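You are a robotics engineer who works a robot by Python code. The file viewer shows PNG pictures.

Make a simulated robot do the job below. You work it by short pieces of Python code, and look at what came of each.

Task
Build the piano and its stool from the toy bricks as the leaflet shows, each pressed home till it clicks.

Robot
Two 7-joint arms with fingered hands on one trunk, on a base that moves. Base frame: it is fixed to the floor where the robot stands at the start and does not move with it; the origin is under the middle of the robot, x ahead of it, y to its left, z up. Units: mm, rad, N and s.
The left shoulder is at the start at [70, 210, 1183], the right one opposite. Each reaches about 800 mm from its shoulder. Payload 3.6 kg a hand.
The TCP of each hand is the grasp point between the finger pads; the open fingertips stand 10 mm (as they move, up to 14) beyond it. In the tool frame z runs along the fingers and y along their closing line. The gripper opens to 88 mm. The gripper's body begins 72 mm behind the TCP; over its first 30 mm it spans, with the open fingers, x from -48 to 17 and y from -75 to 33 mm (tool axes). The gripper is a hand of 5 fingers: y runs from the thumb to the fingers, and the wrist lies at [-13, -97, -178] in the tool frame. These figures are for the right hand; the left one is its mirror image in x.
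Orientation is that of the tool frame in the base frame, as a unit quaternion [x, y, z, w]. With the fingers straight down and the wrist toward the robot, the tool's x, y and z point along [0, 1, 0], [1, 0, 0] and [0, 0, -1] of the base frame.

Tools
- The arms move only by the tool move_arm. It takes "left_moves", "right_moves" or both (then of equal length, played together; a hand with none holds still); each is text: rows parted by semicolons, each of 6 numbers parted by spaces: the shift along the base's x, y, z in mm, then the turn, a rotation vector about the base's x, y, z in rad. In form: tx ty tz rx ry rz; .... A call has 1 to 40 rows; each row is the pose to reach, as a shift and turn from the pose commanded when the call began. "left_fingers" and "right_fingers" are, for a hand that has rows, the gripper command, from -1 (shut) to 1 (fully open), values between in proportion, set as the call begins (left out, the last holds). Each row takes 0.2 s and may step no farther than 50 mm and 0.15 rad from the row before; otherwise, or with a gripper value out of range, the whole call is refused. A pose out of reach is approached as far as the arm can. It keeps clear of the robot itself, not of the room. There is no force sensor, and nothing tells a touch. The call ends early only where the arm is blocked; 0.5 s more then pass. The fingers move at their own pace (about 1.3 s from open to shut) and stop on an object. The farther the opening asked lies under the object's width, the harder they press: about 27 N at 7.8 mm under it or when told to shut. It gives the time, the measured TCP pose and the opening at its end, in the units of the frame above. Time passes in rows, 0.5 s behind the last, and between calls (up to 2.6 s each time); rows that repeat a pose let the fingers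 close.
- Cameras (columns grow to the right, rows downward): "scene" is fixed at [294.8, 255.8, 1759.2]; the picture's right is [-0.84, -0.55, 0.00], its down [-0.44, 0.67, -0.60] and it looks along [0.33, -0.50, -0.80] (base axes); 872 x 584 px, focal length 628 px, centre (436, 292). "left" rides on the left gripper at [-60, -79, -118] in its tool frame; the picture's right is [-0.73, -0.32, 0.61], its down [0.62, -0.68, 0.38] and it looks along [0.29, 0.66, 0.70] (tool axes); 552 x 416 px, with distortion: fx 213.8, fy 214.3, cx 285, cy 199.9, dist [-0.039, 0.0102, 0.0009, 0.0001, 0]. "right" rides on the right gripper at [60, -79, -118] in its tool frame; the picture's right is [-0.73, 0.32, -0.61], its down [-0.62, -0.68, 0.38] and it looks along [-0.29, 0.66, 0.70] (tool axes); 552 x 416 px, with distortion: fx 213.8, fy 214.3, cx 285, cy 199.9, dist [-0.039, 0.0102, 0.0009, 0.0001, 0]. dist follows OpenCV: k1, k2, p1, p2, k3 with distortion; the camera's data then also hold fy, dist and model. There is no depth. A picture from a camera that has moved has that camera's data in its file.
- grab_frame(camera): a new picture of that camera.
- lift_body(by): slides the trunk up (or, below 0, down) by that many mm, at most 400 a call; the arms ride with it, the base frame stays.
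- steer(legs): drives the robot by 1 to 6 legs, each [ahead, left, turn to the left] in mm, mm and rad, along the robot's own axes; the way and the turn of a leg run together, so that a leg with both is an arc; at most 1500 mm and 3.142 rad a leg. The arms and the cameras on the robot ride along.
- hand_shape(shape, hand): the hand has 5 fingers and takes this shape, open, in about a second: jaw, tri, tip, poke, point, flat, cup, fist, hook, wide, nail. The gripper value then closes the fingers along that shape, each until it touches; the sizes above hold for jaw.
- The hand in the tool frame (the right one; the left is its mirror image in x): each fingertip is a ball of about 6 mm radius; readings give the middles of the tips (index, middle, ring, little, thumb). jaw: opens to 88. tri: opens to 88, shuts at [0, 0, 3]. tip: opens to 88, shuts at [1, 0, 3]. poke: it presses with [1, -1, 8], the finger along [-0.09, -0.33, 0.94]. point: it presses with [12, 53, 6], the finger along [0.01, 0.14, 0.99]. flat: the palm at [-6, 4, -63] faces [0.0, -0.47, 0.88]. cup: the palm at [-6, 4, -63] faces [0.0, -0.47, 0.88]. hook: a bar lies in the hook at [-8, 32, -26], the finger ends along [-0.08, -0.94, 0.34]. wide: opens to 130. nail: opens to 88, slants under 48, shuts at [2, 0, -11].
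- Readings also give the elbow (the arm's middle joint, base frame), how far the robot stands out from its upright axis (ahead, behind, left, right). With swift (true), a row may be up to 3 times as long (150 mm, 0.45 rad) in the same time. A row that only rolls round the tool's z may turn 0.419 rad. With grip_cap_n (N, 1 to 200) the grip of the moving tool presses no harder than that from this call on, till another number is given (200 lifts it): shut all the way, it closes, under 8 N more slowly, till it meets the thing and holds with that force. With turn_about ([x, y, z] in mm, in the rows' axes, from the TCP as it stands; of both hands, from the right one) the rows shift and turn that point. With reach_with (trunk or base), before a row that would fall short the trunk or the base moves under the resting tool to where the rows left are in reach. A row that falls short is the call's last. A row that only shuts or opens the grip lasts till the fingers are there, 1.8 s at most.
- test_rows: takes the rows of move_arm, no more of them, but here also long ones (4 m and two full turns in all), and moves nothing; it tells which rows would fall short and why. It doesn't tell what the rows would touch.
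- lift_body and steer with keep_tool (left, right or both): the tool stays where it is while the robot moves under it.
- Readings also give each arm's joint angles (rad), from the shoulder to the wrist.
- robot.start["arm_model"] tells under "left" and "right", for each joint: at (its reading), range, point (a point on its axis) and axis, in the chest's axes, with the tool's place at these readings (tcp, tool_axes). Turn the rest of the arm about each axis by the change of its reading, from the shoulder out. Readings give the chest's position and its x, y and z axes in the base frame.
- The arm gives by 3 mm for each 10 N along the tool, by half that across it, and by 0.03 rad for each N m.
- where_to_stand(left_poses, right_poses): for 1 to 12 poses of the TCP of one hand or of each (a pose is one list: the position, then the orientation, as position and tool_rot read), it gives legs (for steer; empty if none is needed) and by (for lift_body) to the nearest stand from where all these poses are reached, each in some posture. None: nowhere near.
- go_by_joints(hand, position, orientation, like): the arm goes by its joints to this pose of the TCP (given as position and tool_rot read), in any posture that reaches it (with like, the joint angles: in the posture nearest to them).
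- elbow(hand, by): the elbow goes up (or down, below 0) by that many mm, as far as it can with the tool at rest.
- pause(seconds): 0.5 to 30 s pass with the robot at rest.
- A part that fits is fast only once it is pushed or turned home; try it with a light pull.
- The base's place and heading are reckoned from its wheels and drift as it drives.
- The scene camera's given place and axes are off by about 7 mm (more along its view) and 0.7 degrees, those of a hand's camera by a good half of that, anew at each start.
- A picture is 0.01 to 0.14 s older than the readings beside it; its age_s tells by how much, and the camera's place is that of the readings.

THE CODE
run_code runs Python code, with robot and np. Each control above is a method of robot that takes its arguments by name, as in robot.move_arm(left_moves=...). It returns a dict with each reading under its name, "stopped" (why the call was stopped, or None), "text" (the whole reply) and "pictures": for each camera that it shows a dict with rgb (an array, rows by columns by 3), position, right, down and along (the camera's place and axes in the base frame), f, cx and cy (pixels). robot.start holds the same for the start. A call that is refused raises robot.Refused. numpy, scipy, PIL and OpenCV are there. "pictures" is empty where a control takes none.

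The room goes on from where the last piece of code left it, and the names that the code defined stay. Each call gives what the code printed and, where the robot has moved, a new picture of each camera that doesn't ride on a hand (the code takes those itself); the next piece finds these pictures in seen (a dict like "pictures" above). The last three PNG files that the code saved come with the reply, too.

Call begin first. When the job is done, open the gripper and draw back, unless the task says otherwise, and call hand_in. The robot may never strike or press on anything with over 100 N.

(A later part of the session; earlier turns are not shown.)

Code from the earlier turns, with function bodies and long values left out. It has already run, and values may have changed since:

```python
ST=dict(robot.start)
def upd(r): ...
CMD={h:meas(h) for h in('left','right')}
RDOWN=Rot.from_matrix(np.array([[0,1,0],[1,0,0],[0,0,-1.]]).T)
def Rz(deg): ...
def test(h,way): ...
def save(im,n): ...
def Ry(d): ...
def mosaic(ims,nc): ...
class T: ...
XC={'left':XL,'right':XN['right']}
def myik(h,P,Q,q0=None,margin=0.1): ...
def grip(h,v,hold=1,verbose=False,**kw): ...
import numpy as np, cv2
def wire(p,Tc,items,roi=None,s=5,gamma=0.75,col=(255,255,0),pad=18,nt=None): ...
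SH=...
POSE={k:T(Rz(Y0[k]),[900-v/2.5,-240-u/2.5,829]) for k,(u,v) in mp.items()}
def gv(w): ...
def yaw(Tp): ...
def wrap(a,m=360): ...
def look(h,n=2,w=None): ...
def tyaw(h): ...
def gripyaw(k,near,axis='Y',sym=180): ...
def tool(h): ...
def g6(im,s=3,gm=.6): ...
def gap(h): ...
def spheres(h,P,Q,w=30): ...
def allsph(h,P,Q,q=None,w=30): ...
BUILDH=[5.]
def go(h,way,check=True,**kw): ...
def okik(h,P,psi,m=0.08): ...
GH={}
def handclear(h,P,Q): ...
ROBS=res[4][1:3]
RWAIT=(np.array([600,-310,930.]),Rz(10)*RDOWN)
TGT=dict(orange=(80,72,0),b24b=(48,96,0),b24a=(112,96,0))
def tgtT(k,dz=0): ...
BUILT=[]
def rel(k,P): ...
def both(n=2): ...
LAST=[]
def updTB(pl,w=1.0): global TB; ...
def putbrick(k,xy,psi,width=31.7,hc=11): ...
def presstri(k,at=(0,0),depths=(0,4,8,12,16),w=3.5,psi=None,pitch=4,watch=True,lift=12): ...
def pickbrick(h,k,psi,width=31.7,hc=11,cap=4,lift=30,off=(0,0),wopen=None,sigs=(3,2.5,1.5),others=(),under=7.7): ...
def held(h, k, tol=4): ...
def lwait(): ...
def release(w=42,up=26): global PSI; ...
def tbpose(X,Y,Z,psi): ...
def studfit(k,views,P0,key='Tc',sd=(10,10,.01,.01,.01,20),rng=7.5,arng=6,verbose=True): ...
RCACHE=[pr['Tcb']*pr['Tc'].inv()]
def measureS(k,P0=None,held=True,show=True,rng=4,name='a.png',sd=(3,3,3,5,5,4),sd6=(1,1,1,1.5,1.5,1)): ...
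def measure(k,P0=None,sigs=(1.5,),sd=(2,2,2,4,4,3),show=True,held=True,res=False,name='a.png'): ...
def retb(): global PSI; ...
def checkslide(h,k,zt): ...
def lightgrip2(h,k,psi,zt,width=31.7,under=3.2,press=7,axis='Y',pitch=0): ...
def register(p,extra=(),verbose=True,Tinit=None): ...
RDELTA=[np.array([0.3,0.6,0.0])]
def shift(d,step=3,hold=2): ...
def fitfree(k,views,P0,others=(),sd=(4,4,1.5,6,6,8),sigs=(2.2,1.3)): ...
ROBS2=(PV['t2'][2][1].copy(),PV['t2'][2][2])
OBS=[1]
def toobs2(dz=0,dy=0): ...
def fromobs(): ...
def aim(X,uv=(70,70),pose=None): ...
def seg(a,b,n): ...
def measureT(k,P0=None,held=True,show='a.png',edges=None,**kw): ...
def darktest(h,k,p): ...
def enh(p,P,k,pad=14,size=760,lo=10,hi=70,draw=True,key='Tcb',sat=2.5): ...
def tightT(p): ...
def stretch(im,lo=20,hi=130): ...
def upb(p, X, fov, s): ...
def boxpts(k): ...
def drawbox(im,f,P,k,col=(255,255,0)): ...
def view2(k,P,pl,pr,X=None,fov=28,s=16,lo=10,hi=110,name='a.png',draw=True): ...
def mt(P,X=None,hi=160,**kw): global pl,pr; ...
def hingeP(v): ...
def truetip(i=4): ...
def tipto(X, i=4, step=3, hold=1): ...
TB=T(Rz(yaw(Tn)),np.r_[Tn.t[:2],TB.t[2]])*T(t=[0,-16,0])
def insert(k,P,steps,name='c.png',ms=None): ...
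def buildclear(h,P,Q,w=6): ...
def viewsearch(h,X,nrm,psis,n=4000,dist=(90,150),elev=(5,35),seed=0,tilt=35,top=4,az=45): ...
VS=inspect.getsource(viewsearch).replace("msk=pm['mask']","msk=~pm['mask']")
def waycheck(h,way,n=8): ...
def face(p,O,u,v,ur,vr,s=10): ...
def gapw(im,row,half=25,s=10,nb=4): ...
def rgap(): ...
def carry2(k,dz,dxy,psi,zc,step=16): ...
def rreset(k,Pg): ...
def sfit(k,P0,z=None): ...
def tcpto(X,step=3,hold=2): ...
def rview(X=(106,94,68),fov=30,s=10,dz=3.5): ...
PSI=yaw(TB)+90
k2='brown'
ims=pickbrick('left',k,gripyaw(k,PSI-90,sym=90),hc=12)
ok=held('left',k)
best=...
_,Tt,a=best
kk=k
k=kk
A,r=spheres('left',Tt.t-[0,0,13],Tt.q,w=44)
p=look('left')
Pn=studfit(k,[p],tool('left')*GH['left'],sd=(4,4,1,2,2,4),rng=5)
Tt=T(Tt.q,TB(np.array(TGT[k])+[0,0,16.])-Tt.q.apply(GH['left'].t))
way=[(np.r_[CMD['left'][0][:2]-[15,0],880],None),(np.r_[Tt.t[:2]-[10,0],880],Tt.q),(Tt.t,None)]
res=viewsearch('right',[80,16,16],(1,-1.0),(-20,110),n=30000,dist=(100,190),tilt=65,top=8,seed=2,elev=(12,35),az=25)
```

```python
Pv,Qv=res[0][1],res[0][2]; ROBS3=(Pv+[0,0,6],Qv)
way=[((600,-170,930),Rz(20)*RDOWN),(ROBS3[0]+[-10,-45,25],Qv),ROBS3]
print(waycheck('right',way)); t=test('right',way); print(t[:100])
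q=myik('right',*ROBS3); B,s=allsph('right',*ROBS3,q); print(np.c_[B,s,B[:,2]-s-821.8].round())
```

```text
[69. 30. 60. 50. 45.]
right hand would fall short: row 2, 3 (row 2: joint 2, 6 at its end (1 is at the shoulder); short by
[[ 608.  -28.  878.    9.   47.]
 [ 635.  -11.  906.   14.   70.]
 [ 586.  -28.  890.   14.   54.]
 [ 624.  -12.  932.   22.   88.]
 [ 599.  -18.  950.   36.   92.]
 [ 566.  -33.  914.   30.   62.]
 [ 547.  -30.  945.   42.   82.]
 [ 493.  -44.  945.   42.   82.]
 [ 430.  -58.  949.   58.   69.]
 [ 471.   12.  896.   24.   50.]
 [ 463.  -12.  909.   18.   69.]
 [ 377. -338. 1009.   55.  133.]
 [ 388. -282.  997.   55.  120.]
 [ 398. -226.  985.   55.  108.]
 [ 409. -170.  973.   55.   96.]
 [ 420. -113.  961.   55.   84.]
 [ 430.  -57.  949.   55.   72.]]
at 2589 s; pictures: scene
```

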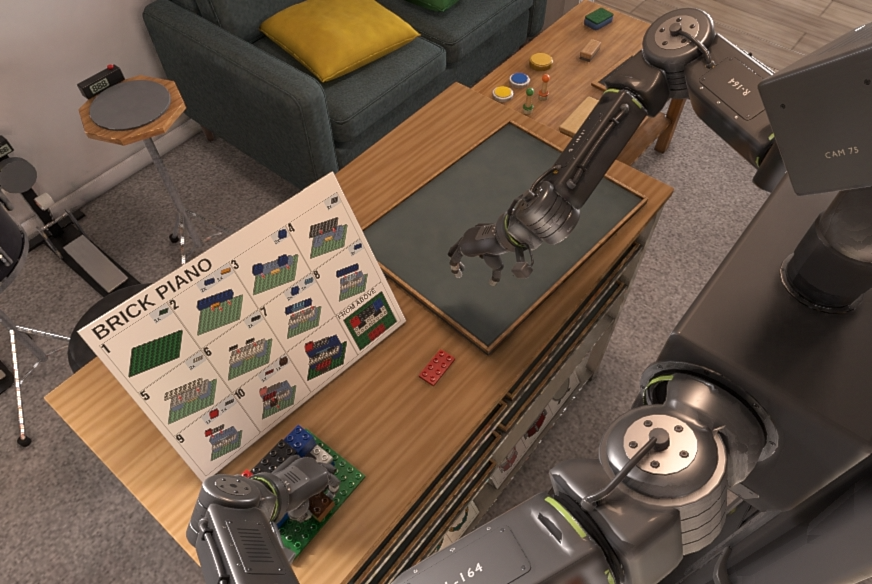

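```python
res2=viewsearch('right',[80,16,16],(1,-0.7),(0,100),n=60000,dist=(110,190),tilt=60,top=14,seed=3,elev=(12,36),az=25)
good=[]
for o in res+res2:
    Pv,Qv=o[1],o[2]; way=[((610,-170,930),Rz(20)*RDOWN),(Pv+[0,-45,25],Qv),(Pv,Qv)]
    t=test('right',way)
    if t.startswith('every'): good.append(o); print('OK',round(o[0]),Pv.round(),round(o[3]),round(o[4]),round(o[5]),o[6].round(),waycheck('right',way))
```

```text
257 [687.   5. 883.] [ 54. -33. -21.] elev 25 d 174 az 17 [94. 80.] clear [24. 47.] (47, 26) 42
258 [666.   5. 927.] [ 76. -42. -47.] elev 19 d 188 az 13 [86. 93.] clear [39. 56.] (76, 37) 42
264 [629.  -4. 907.] [ 44. -44. -28.] elev 21 d 184 az -8 [ 92. 129.] clear [46. 60.] (110, 43) 37
265 [656.   8. 905.] [ 54. -45. -25.] elev 22 d 182 az 5 [ 93. 138.] clear [26. 62.] (81, 43) 36
274 [634.  -5. 903.] [ 37. -33. -27.] elev 29 d 176 az -10 [ 97. 107.] clear [42. 68.] (95, 46) 33
276 [673.  14. 909.] [ 63. -40. -27.] elev 25 d 185 az 13 [ 93. 124.] clear [21. 72.] (68, 49) 38
277 [611.  -3. 892.] [ 15. -38. -11.] elev 30 d 172 az -21 [ 86. 152.] clear [50. 56.] (105, 34) 38
279 [608.  -7. 908.] [ 28. -46. -18.] elev 24 d 189 az -16 [ 81. 157.] clear [60. 70.] (124, 46) 41
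280 [654.  20. 931.] [ 58. -36. -36.] elev 31 d 178 az -1 [ 77. 132.] clear [33. 88.] (103, 70) 32
281 [611.  -6. 884.] [ 18. -41.  -5.] elev 25 d 183 az -15 [101. 156.] clear [49. 47.] (102, 26) 42
284 [640.  10. 883.] [ 16. -37.   5.] elev 34 d 170 az -8 [ 86. 192.] clear [27. 47.] (76, 27) 36
288 [624.  -9. 876.] [ 23. -23. -15.] elev 34 d 170 az -12 [118. 102.] clear [44. 42.] (77, 27) 32
290 [652.   4. 875.] [ 37. -30.  -8.] elev 30 d 178 az 3 [118. 130.] clear [28. 40.] (62, 22) 34
294 [641.   3. 920.] [ 45. -30. -32.] elev 33 d 182 az -7 [ 96. 110.] clear [38. 85.] (101, 64) 33
23
OK 235 [622. -19. 886.] 17 173 -2 [100.  81.] [64. 24. 60. 44. 43.]
OK 247 [627. -29. 890.] 15 189 5 [75. 97.] [64. 22. 67. 43. 60.]
OK 253 [627.  -3. 936.] 18 186 5 [97. 78.] [64. 35. 58. 53. 36.]
OK 264 [626.   2. 888.] 18 184 2 [108. 163.] [64. 25. 40. 50. 33.]
OK 268 [616.   0. 896.] 27 175 -8 [ 79. 172.] [64. 36. 48. 59. 39.]
OK 257 [687.   5. 883.] 25 174 17 [94. 80.] [47. 26. 24. 47. 42.]
OK 258 [666.   5. 927.] 19 188 13 [86. 93.] [64. 37. 39. 56. 42.]
OK 264 [629.  -4. 907.] 21 184 -8 [ 92. 129.] [64. 43. 46. 60. 37.]
OK 265 [656.   8. 905.] 22 182 5 [ 93. 138.] [64. 43. 26. 62. 36.]
OK 274 [634.  -5. 903.] 29 176 -10 [ 97. 107.] [64. 46. 42. 68. 33.]
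OK 276 [673.  14. 909.] 25 185 13 [ 93. 124.] [64. 49. 21. 72. 38.]
OK 279 [608.  -7. 908.] 24 189 -16 [ 81. 157.] [64. 46. 60. 70. 41.]
OK 280 [654.  20. 931.] 31 178 -1 [ 77. 132.] [64. 70. 33. 88. 32.]
OK 281 [611.  -6. 884.] 25 183 -15 [101. 156.] [64. 26. 49. 47. 42.]
OK 284 [640.  10. 883.] 34 170 -8 [ 86. 192.] [64. 27. 27. 47. 36.]
OK 288 [624.  -9. 876.] 34 170 -12 [118. 102.] [64. 27. 44. 42. 32.]
OK 290 [652.   4. 875.] 30 178 3 [118. 130.] [62. 22. 28. 40. 34.]
OK 294 [641.   3. 920.] 33 182 -7 [ 96. 110.] [64. 64. 38. 85. 33.]
at 2589 s; pictures: scene
```

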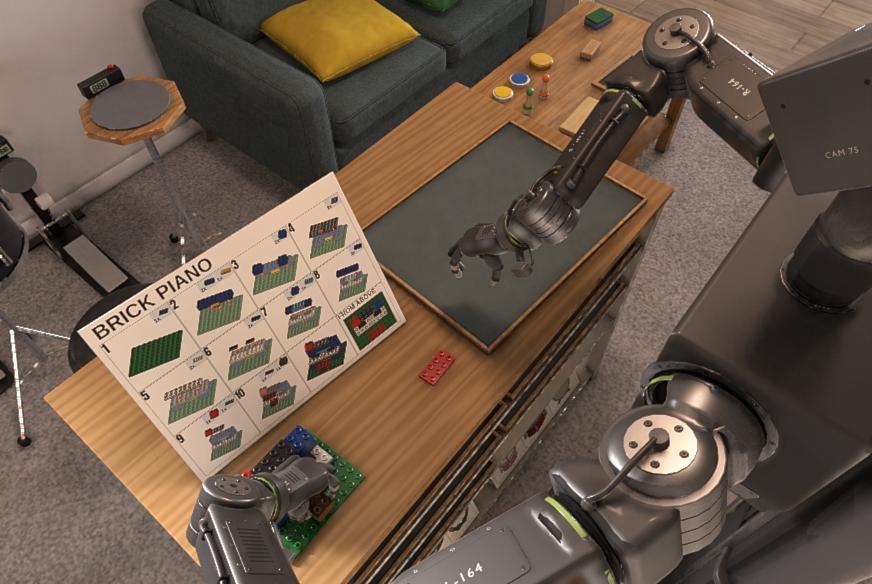

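```python
ROBS3=(good[7][1]+[0,-8,0],good[7][2])
def toobs3(d=(0,0,0)):
    OBS[0]=3; P_,Q_=ROBS3; P_=P_+d; RCACHE[:]=[]
    go('right',[((610,-170,930),Rz(20)*RDOWN),(P_+[0,-45,25],Q_),(P_,Q_)],step=30,hold=2,fingers=gv(8),verbose=False)
def fromobs3():
    P_,Q_=CMD['right']; go('right',[(P_+[0,-45,25],Q_),((610,-170,930),Rz(20)*RDOWN),RWAIT],step=32,verbose=False); OBS[0]=1
toobs3(); RDELTA[0]=np.zeros(3)
pl,pr=both(); register(pl,[(SH[k],tgtT(k,16))]); register(pr,[(SH[k],tgtT(k,16))])
Tn=pl['Tc']*pl['Tcb'].inv(); c=np.array([80,64,0.]); cw=Tn(c); cw[2]=TB.t[2]; Tn=T(Rz(yaw(Tn)),cw-Rz(yaw(Tn)).apply(c)); c=np.array(TGT[k],float); RDELTA[0]=(pr['Tcb']*(Tn.inv()*pr['Tc']).inv())(c)-c; print(RDELTA)
P=measure(k,name='b.png',sigs=(2.5,1.5))
pr=LAST[1]; save(wire(pr,pr['Tcb'],[(SH[n],tgtT(n)) for n in('b22b','white2','b24d','slope','orange')]+[(SH[k],P)],roi=(0,0,300,260),s=3.6,gamma=.65),'c.png')
```

```text
reg left 22 studs 0.15 px; plate centre seen off by [-0.6  -0.47 -1.26] rot [0.11 0.06 0.05]
 reg right 19 studs 0.17 px; plate centre seen off by [-0.79 -0.61 -0.38] rot [-0.05  0.03 -0.29]
[array([0.47, 0.13, 0.33])]
brown off [ 1.5   1.57 16.34  0.3  -0.47 -0.04] sd [0.15 0.1  0.12 0.38 0.38 0.25] rms [6.4, 9.7] studs 22 19 cmd-true [-0.53 -0.54 -1.34]
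at 2593 s; pictures: scene, b.png, c.png
```

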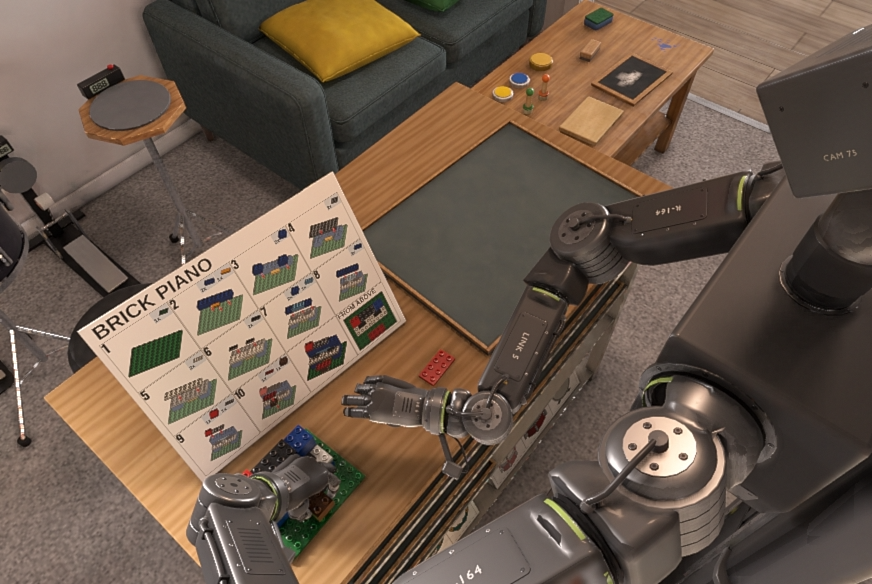

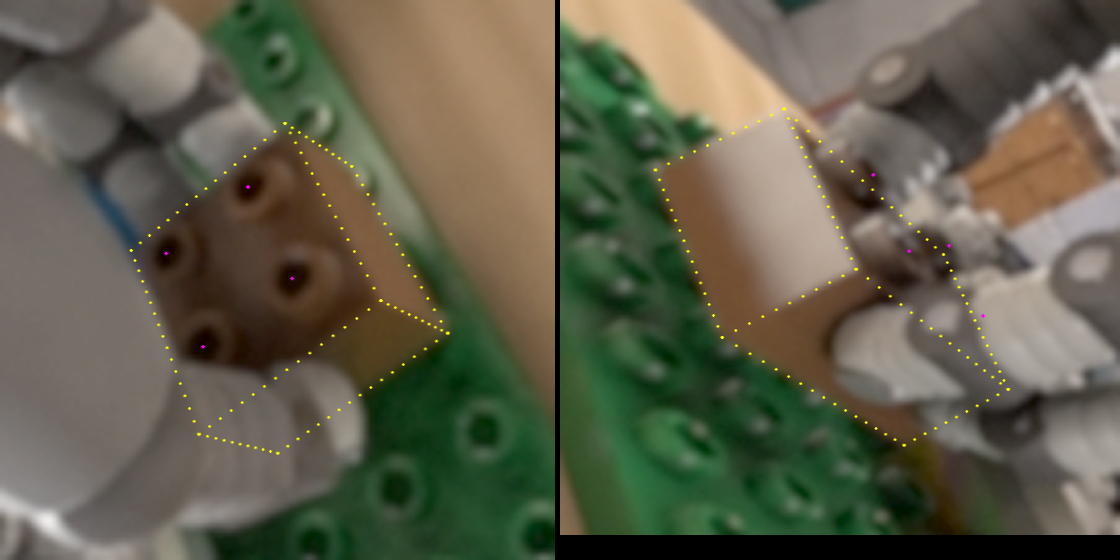

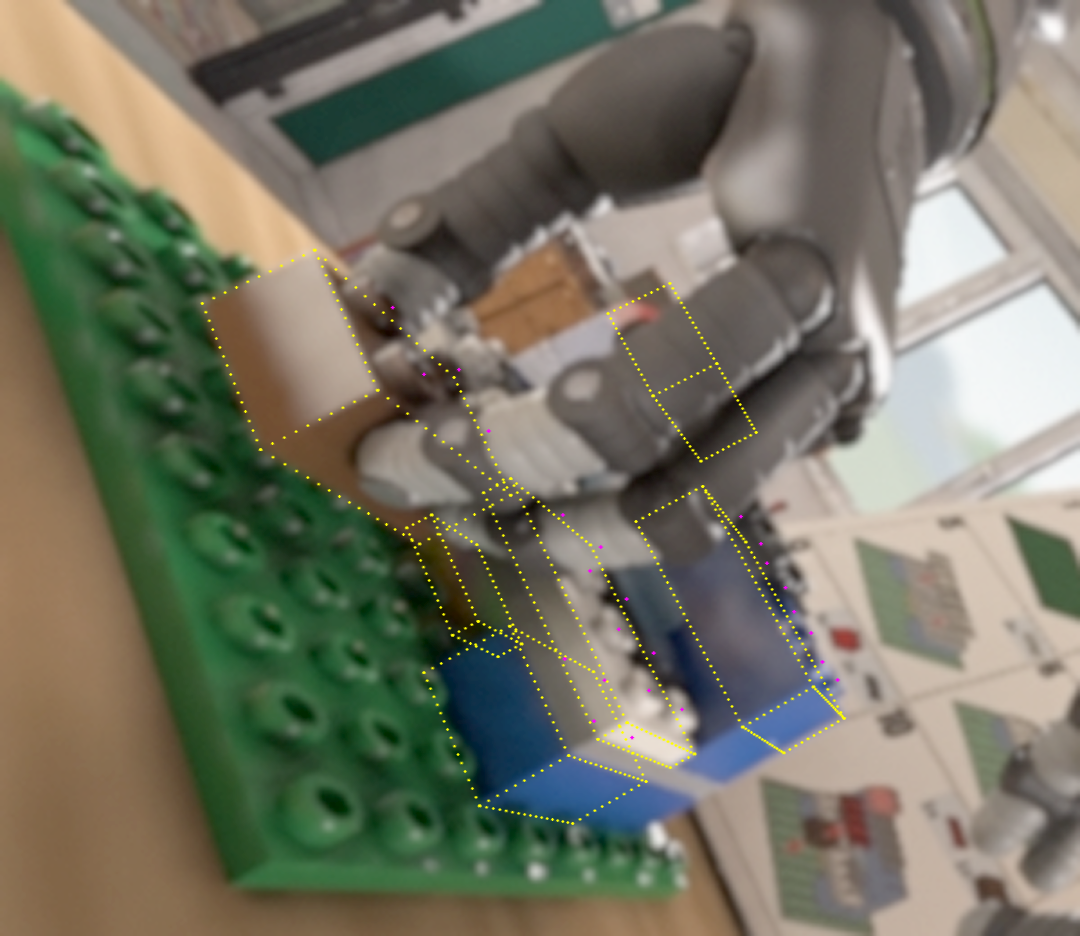

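```python
P,ok=insert(k,P,[(10.5,(0,0)),(6.0,(0,0))]); print(ok)
```

```text
brown studs [-0.49 -0.4  10.72  0.2  -0.21  0.06] render [-0.46 -0.47 10.39 -1.36 -0.19 -0.11] studs at that z [-0.42 -1.   -0.03] n 17 14 cmd-true [ 0.11 -0.23 -1.59]
brown studs [ 0.07  0.06  6.13 -0.63 -0.    0.44] render [-0.23 -0.16  5.74 -2.07  1.21  0.24] studs at that z [-0.38 -0.53  0.27] n 17 12 cmd-true [ 0.01 -0.44 -1.72]
brown studs [-0.48 -0.52  3.62 -1.89  1.27  0.13] render [-0.58 -0.43  3.75 -2.57  1.37  0.55] studs at that z [-0.73 -0.85  0.59] n 16 12 cmd-true [ 0.43 -0.26 -2.22]
True
at 2595 s; pictures: scene, c.png
```

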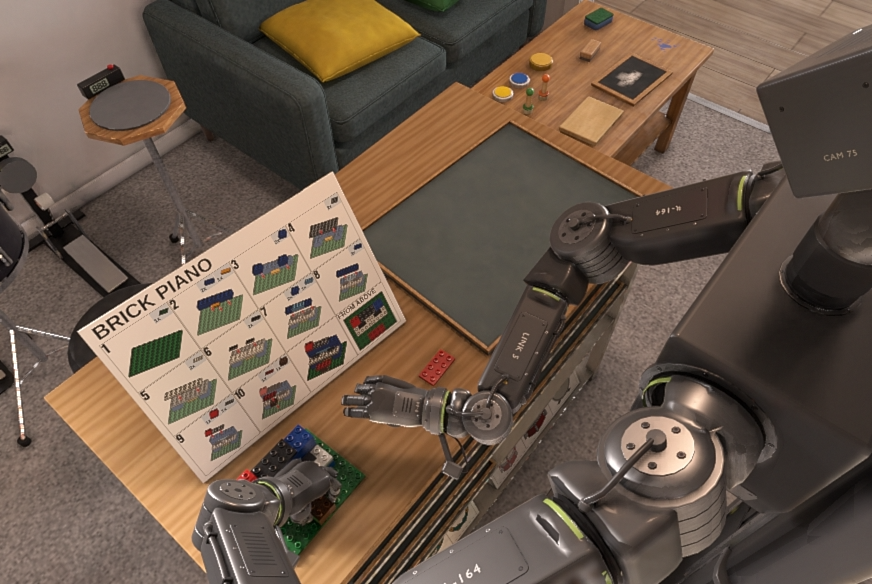

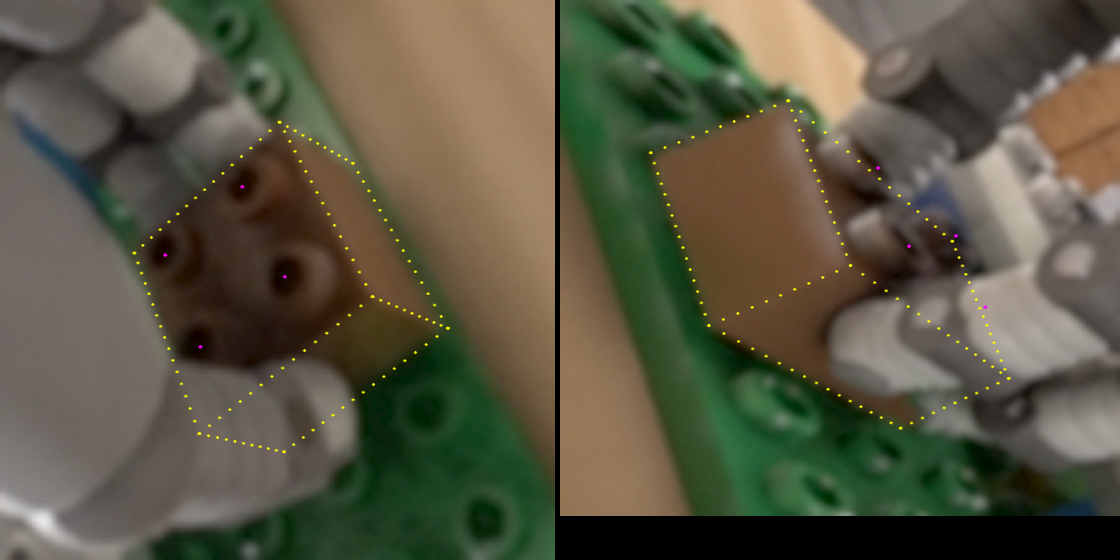

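```python
shift([0.4,0.4,0],step=1,hold=2)
release(42,26)
P=measureS(k,P0=tgtT(k,3.5),held=False,name='b.png',sd=(1.5,1.5,1,2,2,3)); e=rel(k,P); print(e)
save(rview(X=(84,10,8),fov=34,s=13),'d.png')
```

```text
brown studs [ 0.28  0.54  3.7  -0.89  0.13  0.  ] render [-0.17 -0.34  4.01 -3.11  0.19 -0.21] studs at that z [ 0.08 -0.45 -0.47] n 24 14 cmd-true [ 0.09 -0.47 -0.82]
[-0.05 -0.39  4.01 -3.11  0.18 -0.34]
at 2600 s; pictures: scene, b.png, d.png
```

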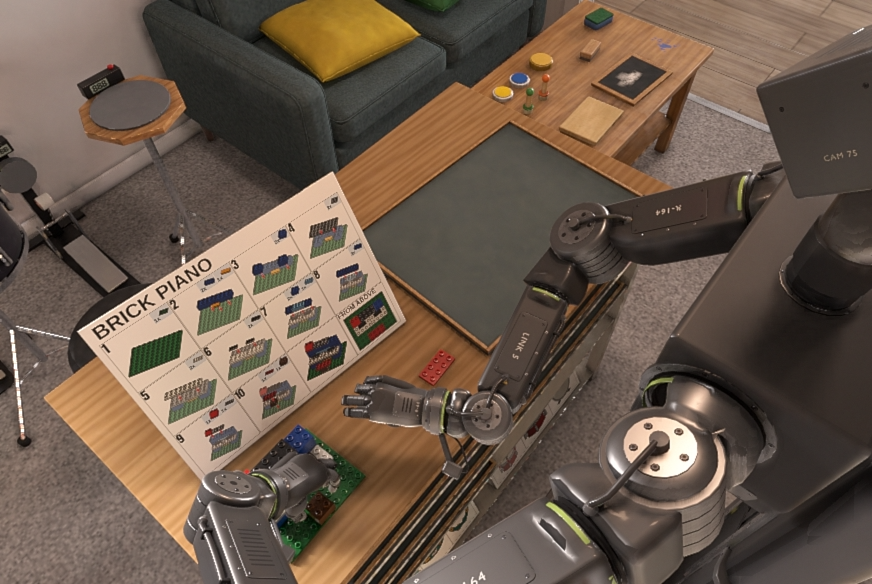

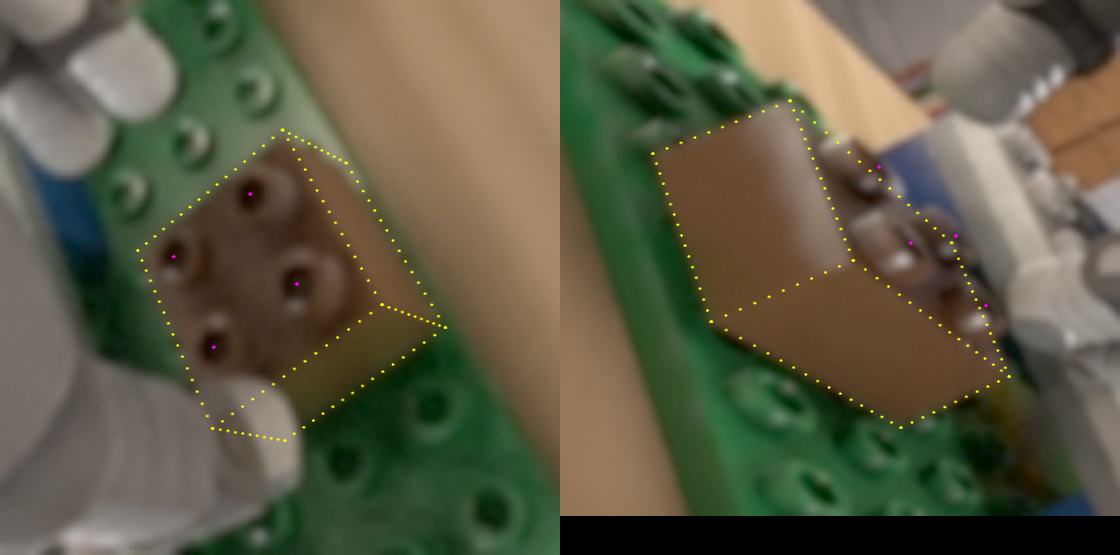

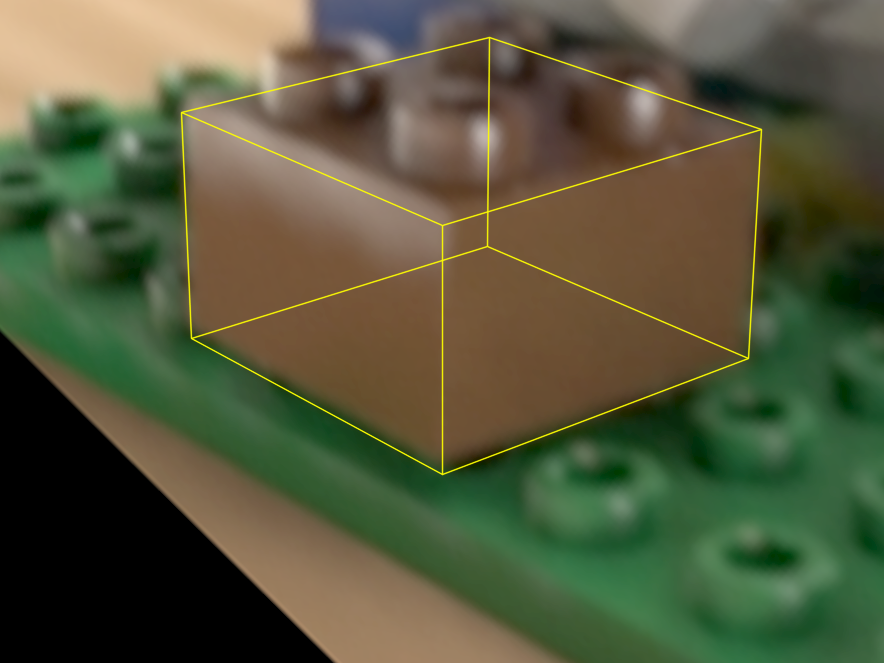

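```python
updTB(LAST[0]); PSI=yaw(TB)+90
grip('left',gv(1.5),hold=3,grip_cap_n=200)
ims=presstri(k,at=(0,-1.5),depths=(-2,0,2,4,6,8),w=1.5,psi=PSI-90,lift=18); save(mosaic(ims,3),'e.png')
save(rview(X=(84,10,8),fov=34,s=13,dz=0),'c.png')
```

```text
brown (0, -1.5) d-2: z+4.7 F9 | d0: z+2.6 F9 | d2: z+1.7 F12 | d4: z-0.4 F12 | d6: z-1.2 F16 | d8: z-3.4 F15 | w 3.3 idx [-7.4  3.5  0.8] mid [8.5 2.4 0.4] th [ 0.2 -5.2  1.7]
at 2612 s; pictures: scene, e.png, c.png
```

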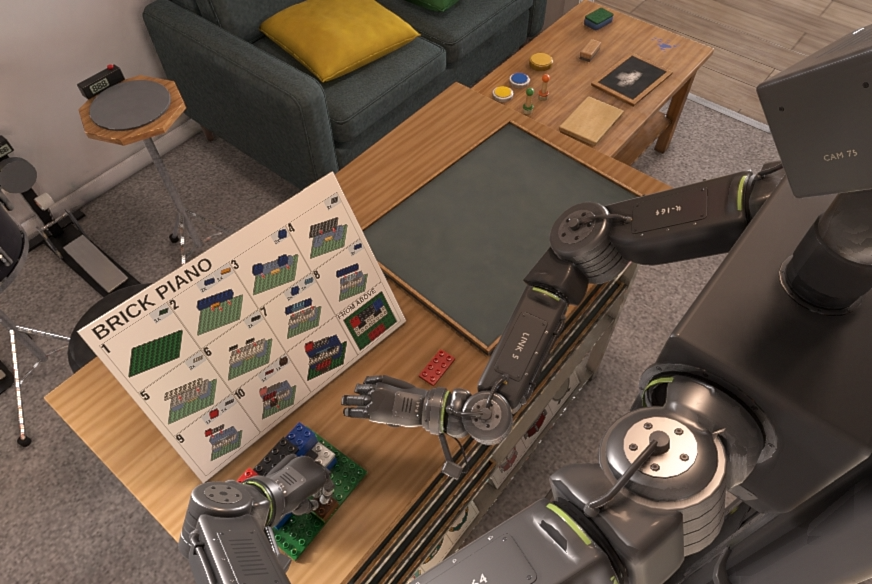

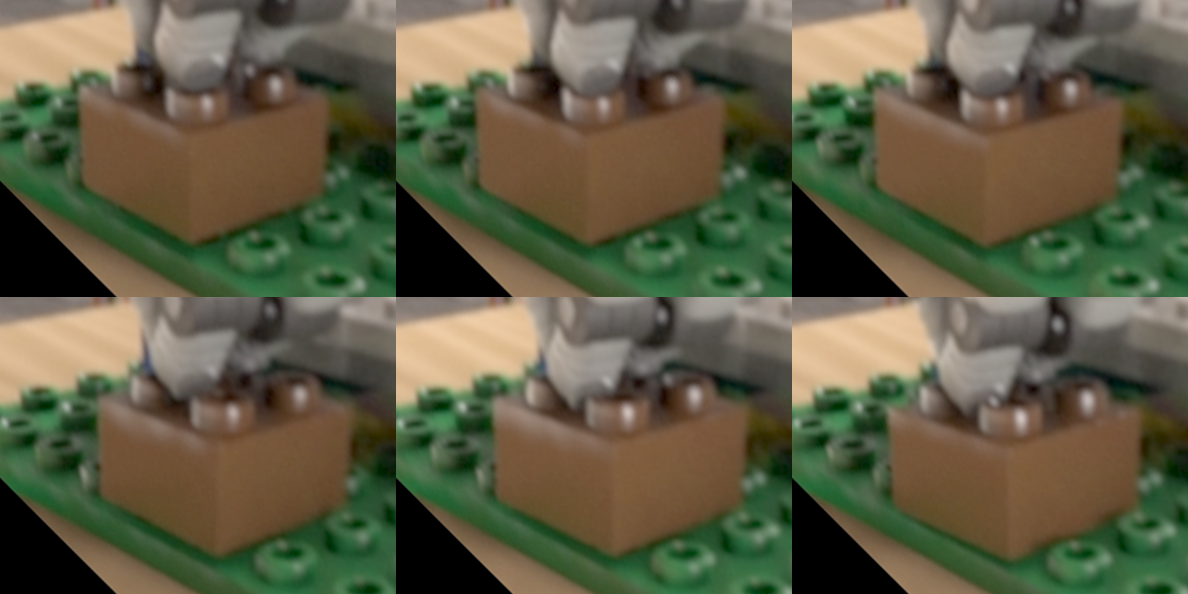

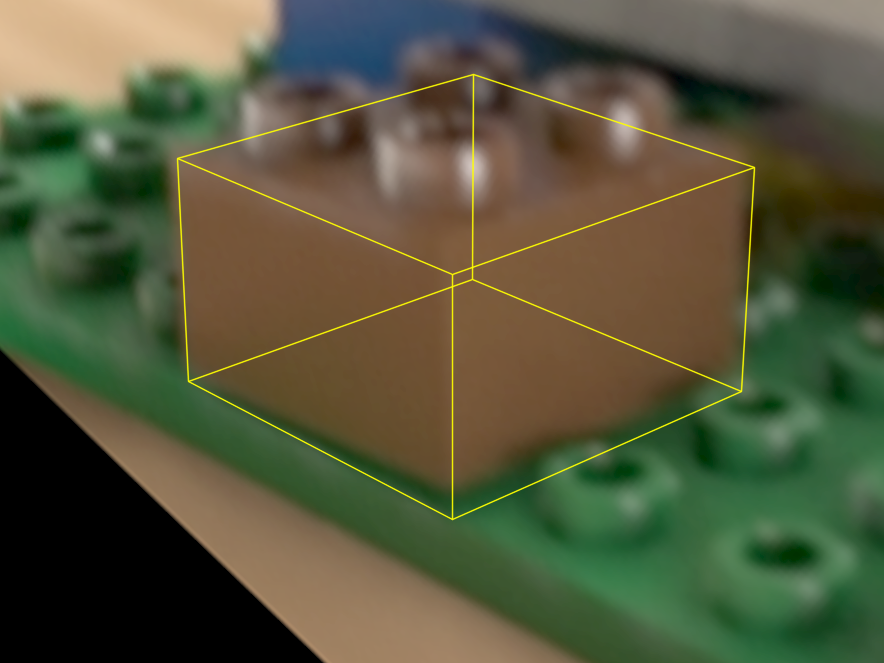

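```python
p=retb(); print(TB.t,yaw(TB),len(p['obs']))
go('left',[tbpose(76,10,62,PSI-90)],step=8,verbose=False); print(handclear('left',*CMD['left']))
upd(robot.hand_shape(shape='tip',hand='left')); grip('left',gv(2.5),hold=3,grip_cap_n=200)
p=retb(); print(TB.t,yaw(TB),len(p['obs']))
P=measureS(k,P0=tgtT(k,1.5),held=False,name='b.png',sd=(1.5,1.5,1,3,3,3))
ims=presstri(k,at=(2.5,0),depths=(0,2,4,6,8,10),w=2.5,psi=PSI-90,pitch=0,lift=18); save(mosaic(ims,3),'e.png')
save(rview(X=(84,10,8),fov=34,s=13,dz=0),'d.png')
```

```text
[587.55 193.89 828.2 ] -92.6579080709727 25
38
[587.5 193.1 828.2] -92.74849615140269 26
brown studs [ 0.03  0.26  1.75 -0.74 -2.61  1.1 ] render [-0.36 -0.05  1.35 -0.88 -3.21  0.32] studs at that z [0.47 0.31 0.95] n 26 14 cmd-true [-0.09 -0.1  -0.89]
brown (2.5, 0) d0: z-0.1 F-0 | d2: z-1.1 F3 | d4: z-0.7 F11 | d6: z-0.8 F17 | d8: z-1.2 F23 | d10: z-5.2 F16 | w 4.4 idx [-1.   6.8  3.4] mid [  7.1  -2.8 -39.2] th [-0.6 -6.5  2.4]
at 2627 s; pictures: scene, b.png, e.png, d.png
```

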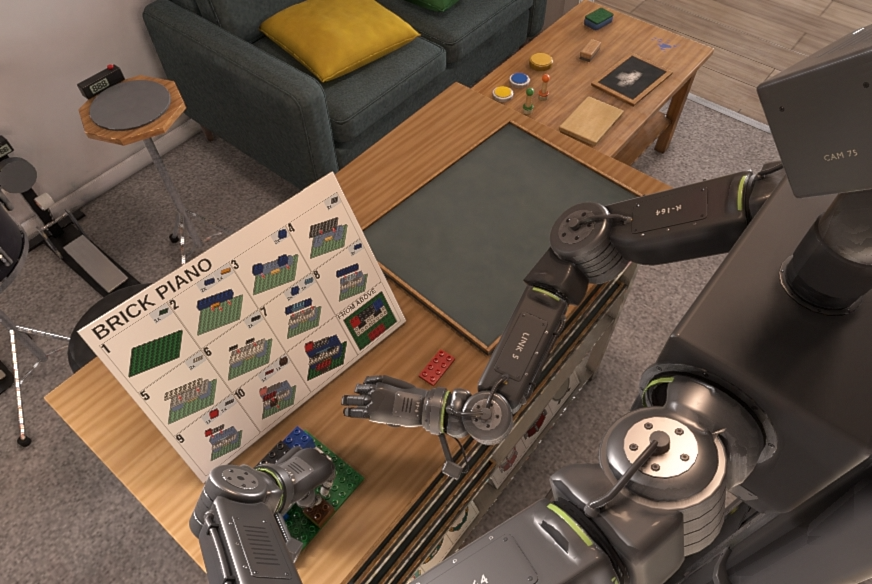

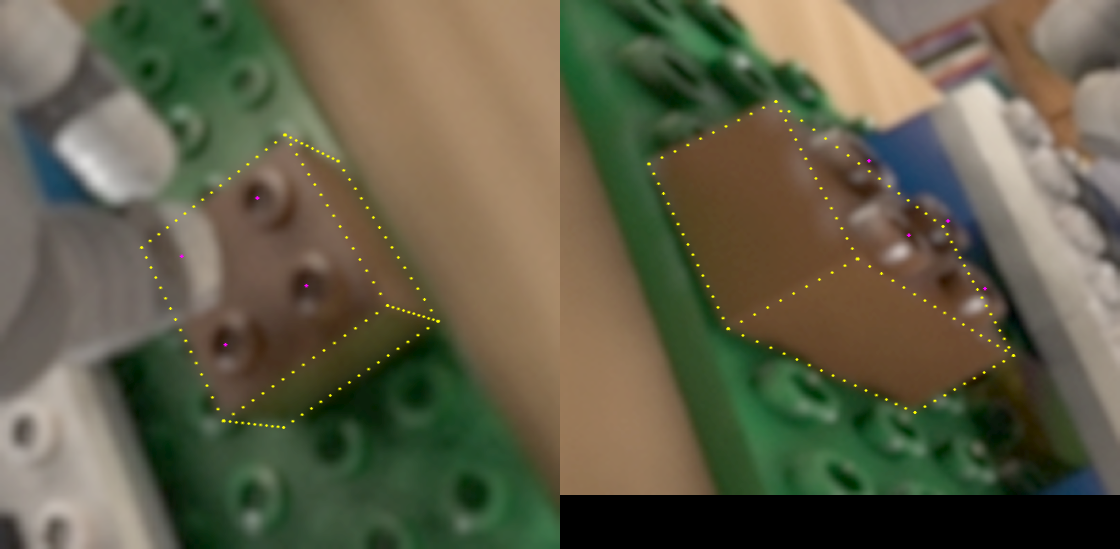

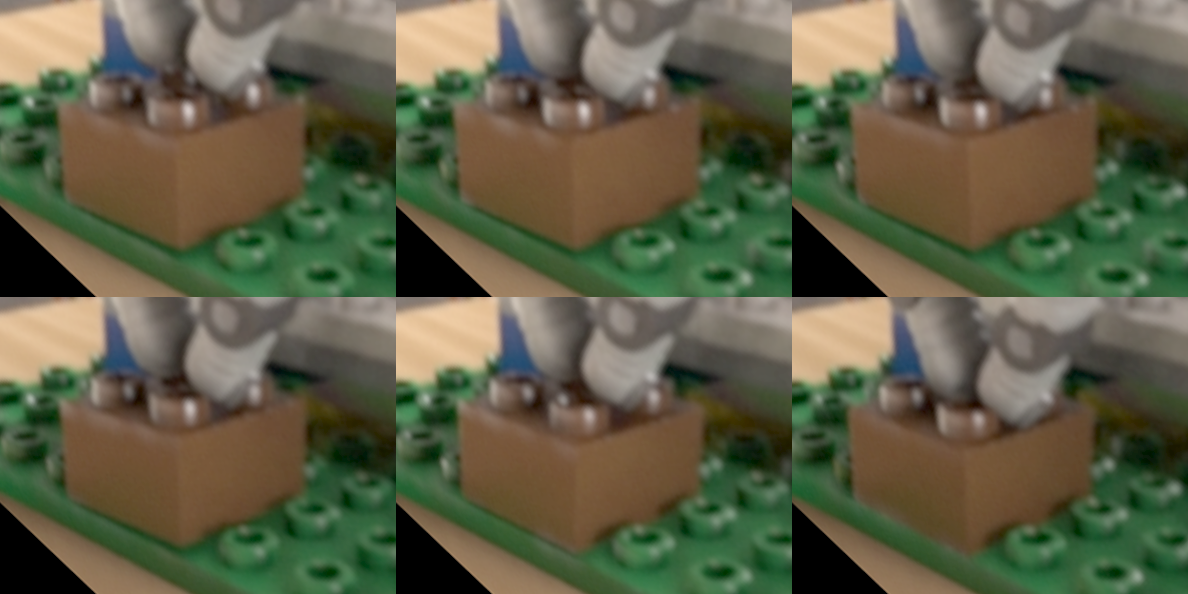

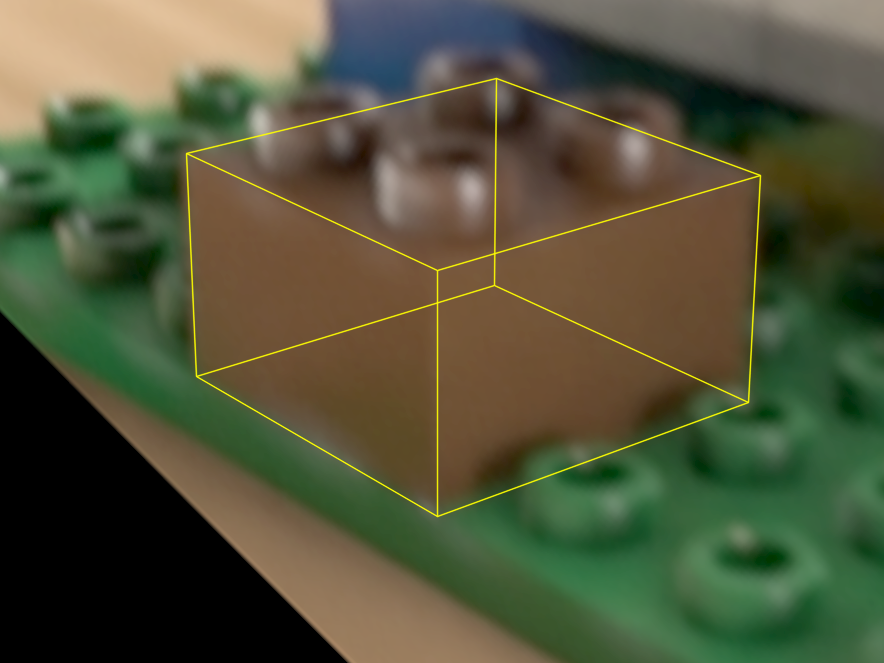

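```python
p=retb(); print(TB.t,yaw(TB),len(p['obs']))
ims=presstri(k,at=(0.5,-0.3),depths=(3,6,9,11),w=2.5,psi=PSI-90,pitch=1,lift=24); save(mosaic(ims,4),'e.png')
P=measureS(k,P0=tgtT(k,0.4),held=False,name='a.png',sd=(1.5,1.5,1,3,3,3)); updTB(LAST[0]); PSI=yaw(TB)+90; print(TB.t,yaw(TB))
pr=look('right',8); pr['Tcb']=LAST[1]['Tcb']
save(mosaic([g6(face(pr,(80,0.15,0),(1,0,0),(0,0,1),(-30,30),(-10,28),12),1),g6(face(pr,(95.85,16,0),(0,1,0),(0,0,1),(-30,30),(-10,28),12),1)],2),'c.png')
```

```text
[589.9  187.29 828.2 ] -94.64966383883983 18
brown (0.5, -0.3) d3: z-1.1 F6 | d6: z-1.4 F15 | d9: z-1.2 F26 | d11: z-1.4 F32 | w 3.2 idx [-1.   6.8  3.4] mid [  7.1  -2.8 -39.2] th [-0.1 -8.2  2.8]
brown studs [ 0.08 -0.35  0.18 -0.31 -0.13 -1.53] render [-0.26 -0.38  1.07  0.47 -2.38 -2.25] studs at that z [ 0.76 -0.33 -1.78] n 20 11 cmd-true [ 0.1   0.04 -0.82]
[589.65 187.2  828.2 ] -94.43307822455391
at 2636 s; pictures: scene, e.png, a.png, c.png
```

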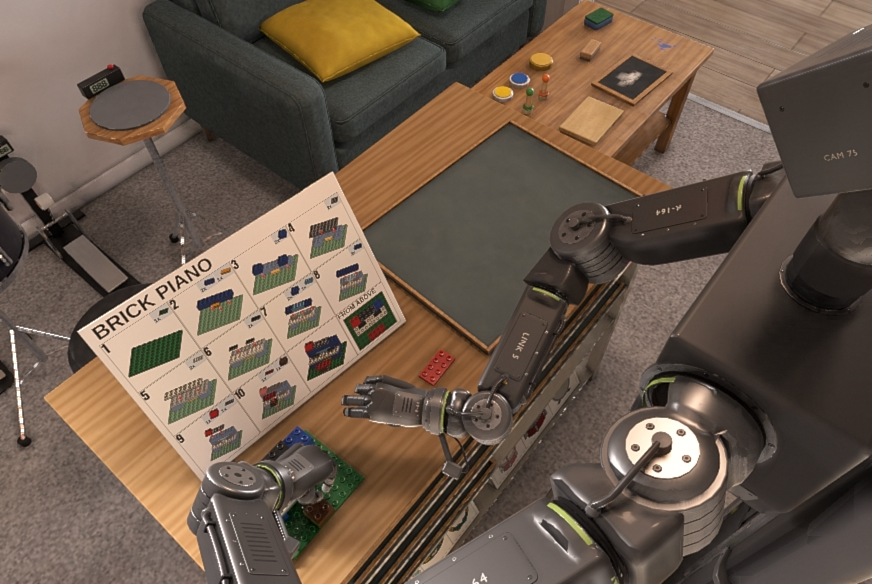

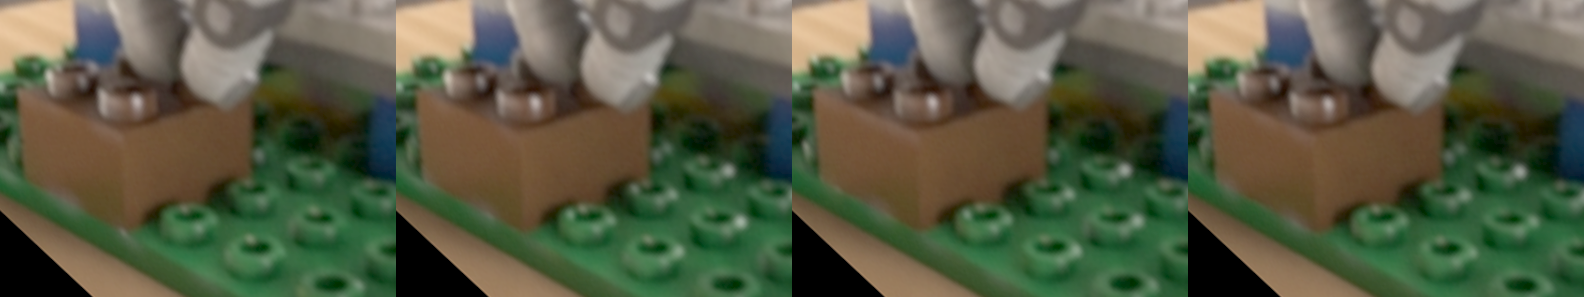

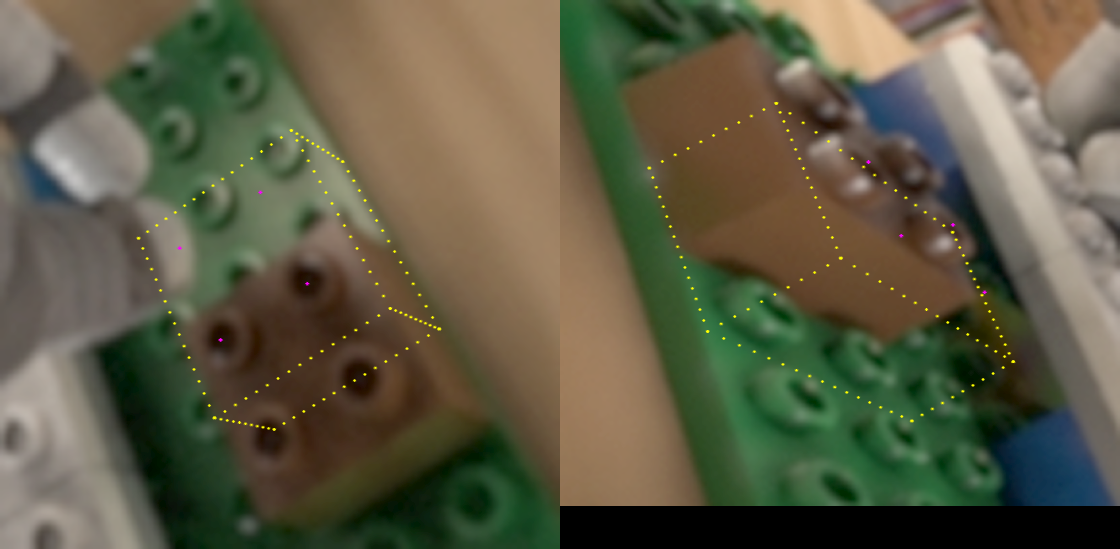

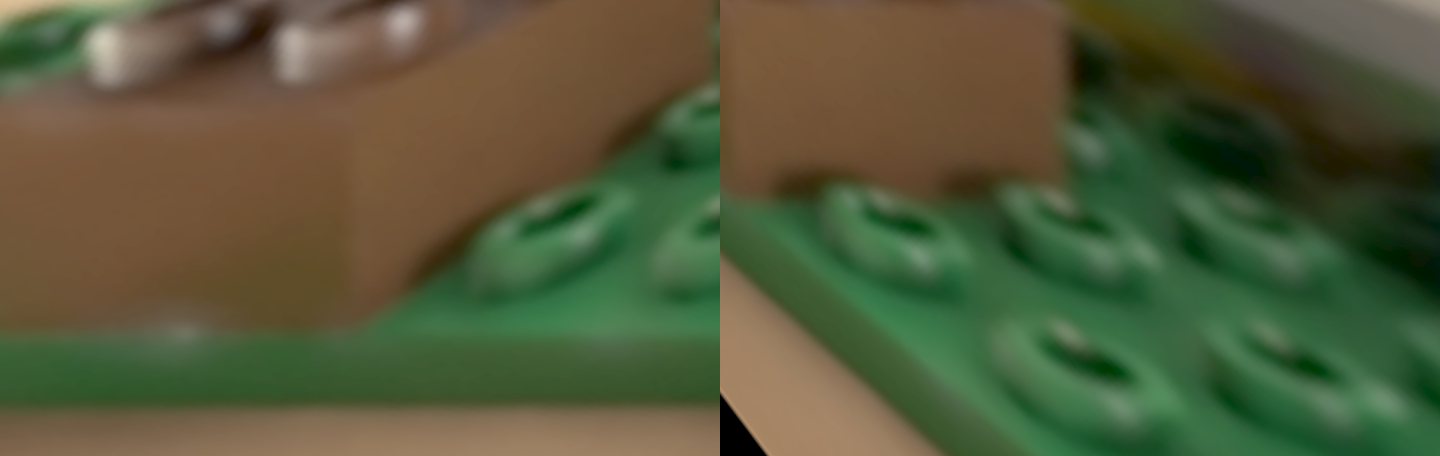

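```python
def retb(extra=()):
    global PSI,TB
    p=look('left'); register(p,extra,verbose=False); T0=p['Tcb']; sc=[]
    for dx in(-16,0,16):
        for dy in(-16,0,16):
            register(p,extra,verbose=False,Tinit=T(t=[dx,dy,0])*T0); sc.append((len(p['obs']),dx,dy,p['Tcb']))
    sc.sort(key=lambda s:-s[0]); print('reg',[s[:3] for s in sc[:3]])
    register(p,extra,verbose=False,Tinit=sc[0][3])
    if len(p['obs'])>=10: updTB(p); PSI=yaw(TB)+90
    print(TB.t,round(yaw(TB),2)); return p
BUILT.append(k)
p=retb(); BUILT.remove(k); RCACHE[:]=[]
P=measureS(k,P0=tgtT(k,0.4),held=False,name='b.png',sd=(1.5,1.5,1,3,3,3))
```

```text
reg [(33, 16, 0), (22, 0, 0), (20, 16, 16)]
[590.91 203.2  828.2 ] -94.48
brown studs [ 0.58 -0.18  0.27  0.01 -1.82 -0.32] render [-0.48  0.31  0.1   0.25 -0.27  0.3 ] studs at that z [-0.01 -0.01  0.06] n 29 13 cmd-true [ 0.11 -0.03 -0.77]
at 2636 s; pictures: b.png
```

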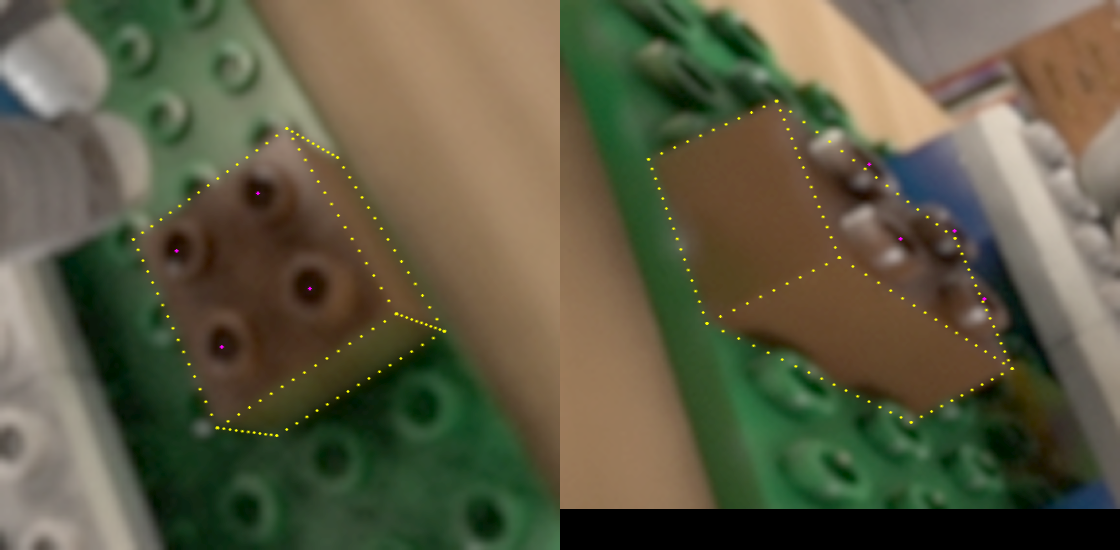

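```python
BUILT.append(k); updTB(LAST[0]); PSI=yaw(TB)+90
fromobs3()
go('right',[((600,-400,940),None)],verbose=False)
go('left',[tbpose(70,-10,75,PSI-90),((560,20,900),None)],step=20,verbose=False)
upd(robot.hand_shape(shape='tri',hand='left'))
k='red'; h='left'; zt=830.0
print(okik('left',np.r_[POSE[k].t[:2],830],-92),handclear('left',np.r_[POSE[k].t[:2],830],Rz(-92)*RDOWN))
lightgrip2(h,k,-92,zt,width=63.7,axis='X',pitch=1.8); print(POSE[k],gap(h))
```

```text
True 154
red studs [8] score [np.float32(0.41)] px 0.17 d [-0.  0.  0. -0.  0. -0.]
down err [-0.45  1.1   0.8 ]
w 58.7 idx [-5.8 35.1  2. ] mid [ 6.8 35.7  3.7] th [  0.3 -39.2   2.5] 829.2
T(t=[ 591.26 -176.99  821.8 ], ypr=[88.41  0.    0.  ]) 62.0
at 2654 s; pictures: scene
```

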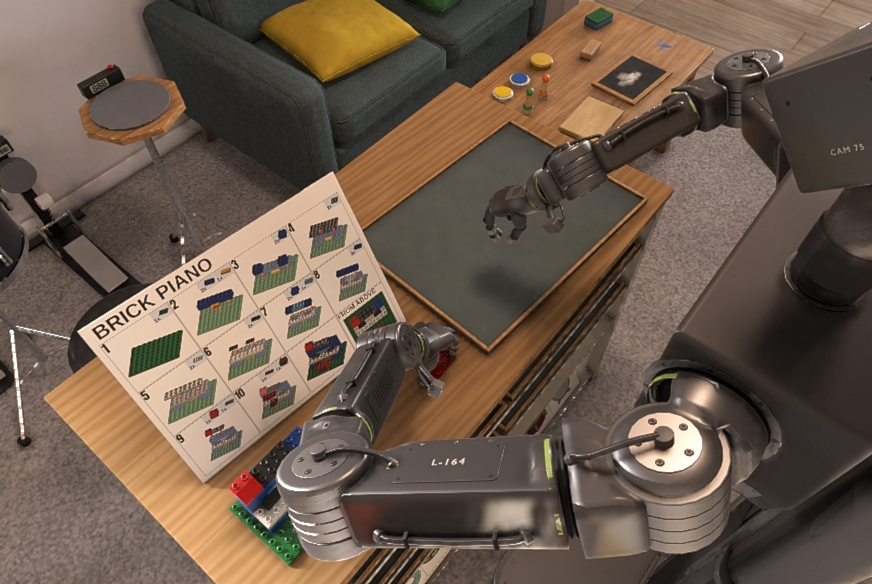

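```python
print(np.array(ST['left_fingertips']))
def leg(xy,psi):
    Q=Rz(psi)*Ry(-1.8)*RDOWN
    go(h,[(np.r_[CMD[h][0][:2],zt+2.0],None),(np.r_[xy,zt+2.0],Q),(np.r_[xy,zt-1.3],None),(np.r_[xy,zt-6.3],None)],step=10,astep=0.08,verbose=False)
for xy in [(565,-105),TB(np.array([240,-26,0.]))[:2]]:
    leg(np.array(xy,float),PSI-90); ok=checkslide(h,k,zt); print(ok,POSE[k])
    if not ok: break
```

```text
[[ -5.8  35.1   2. ]
 [  6.8  35.7   3.7]
 [ 20.1  -6.  -46.1]
 [ 29.9  -6.3 -52.5]
 [  0.3 -39.2   2.5]]
t  in tool [ 5.43 -0.14  9.06] world T(t=[ 570.41 -105.57  822.64], ypr=[82.21 -1.4   0.45]) | w 63.3 idx [-5.9 37.2  3. ] mid [ 6.4 35.5  3.5] th [ -0.1 -37.2   2.9]
False T(t=[ 570.41 -105.57  821.8 ], ypr=[82.21  0.    0.  ])
at 2658 s; pictures: scene, e.png
```

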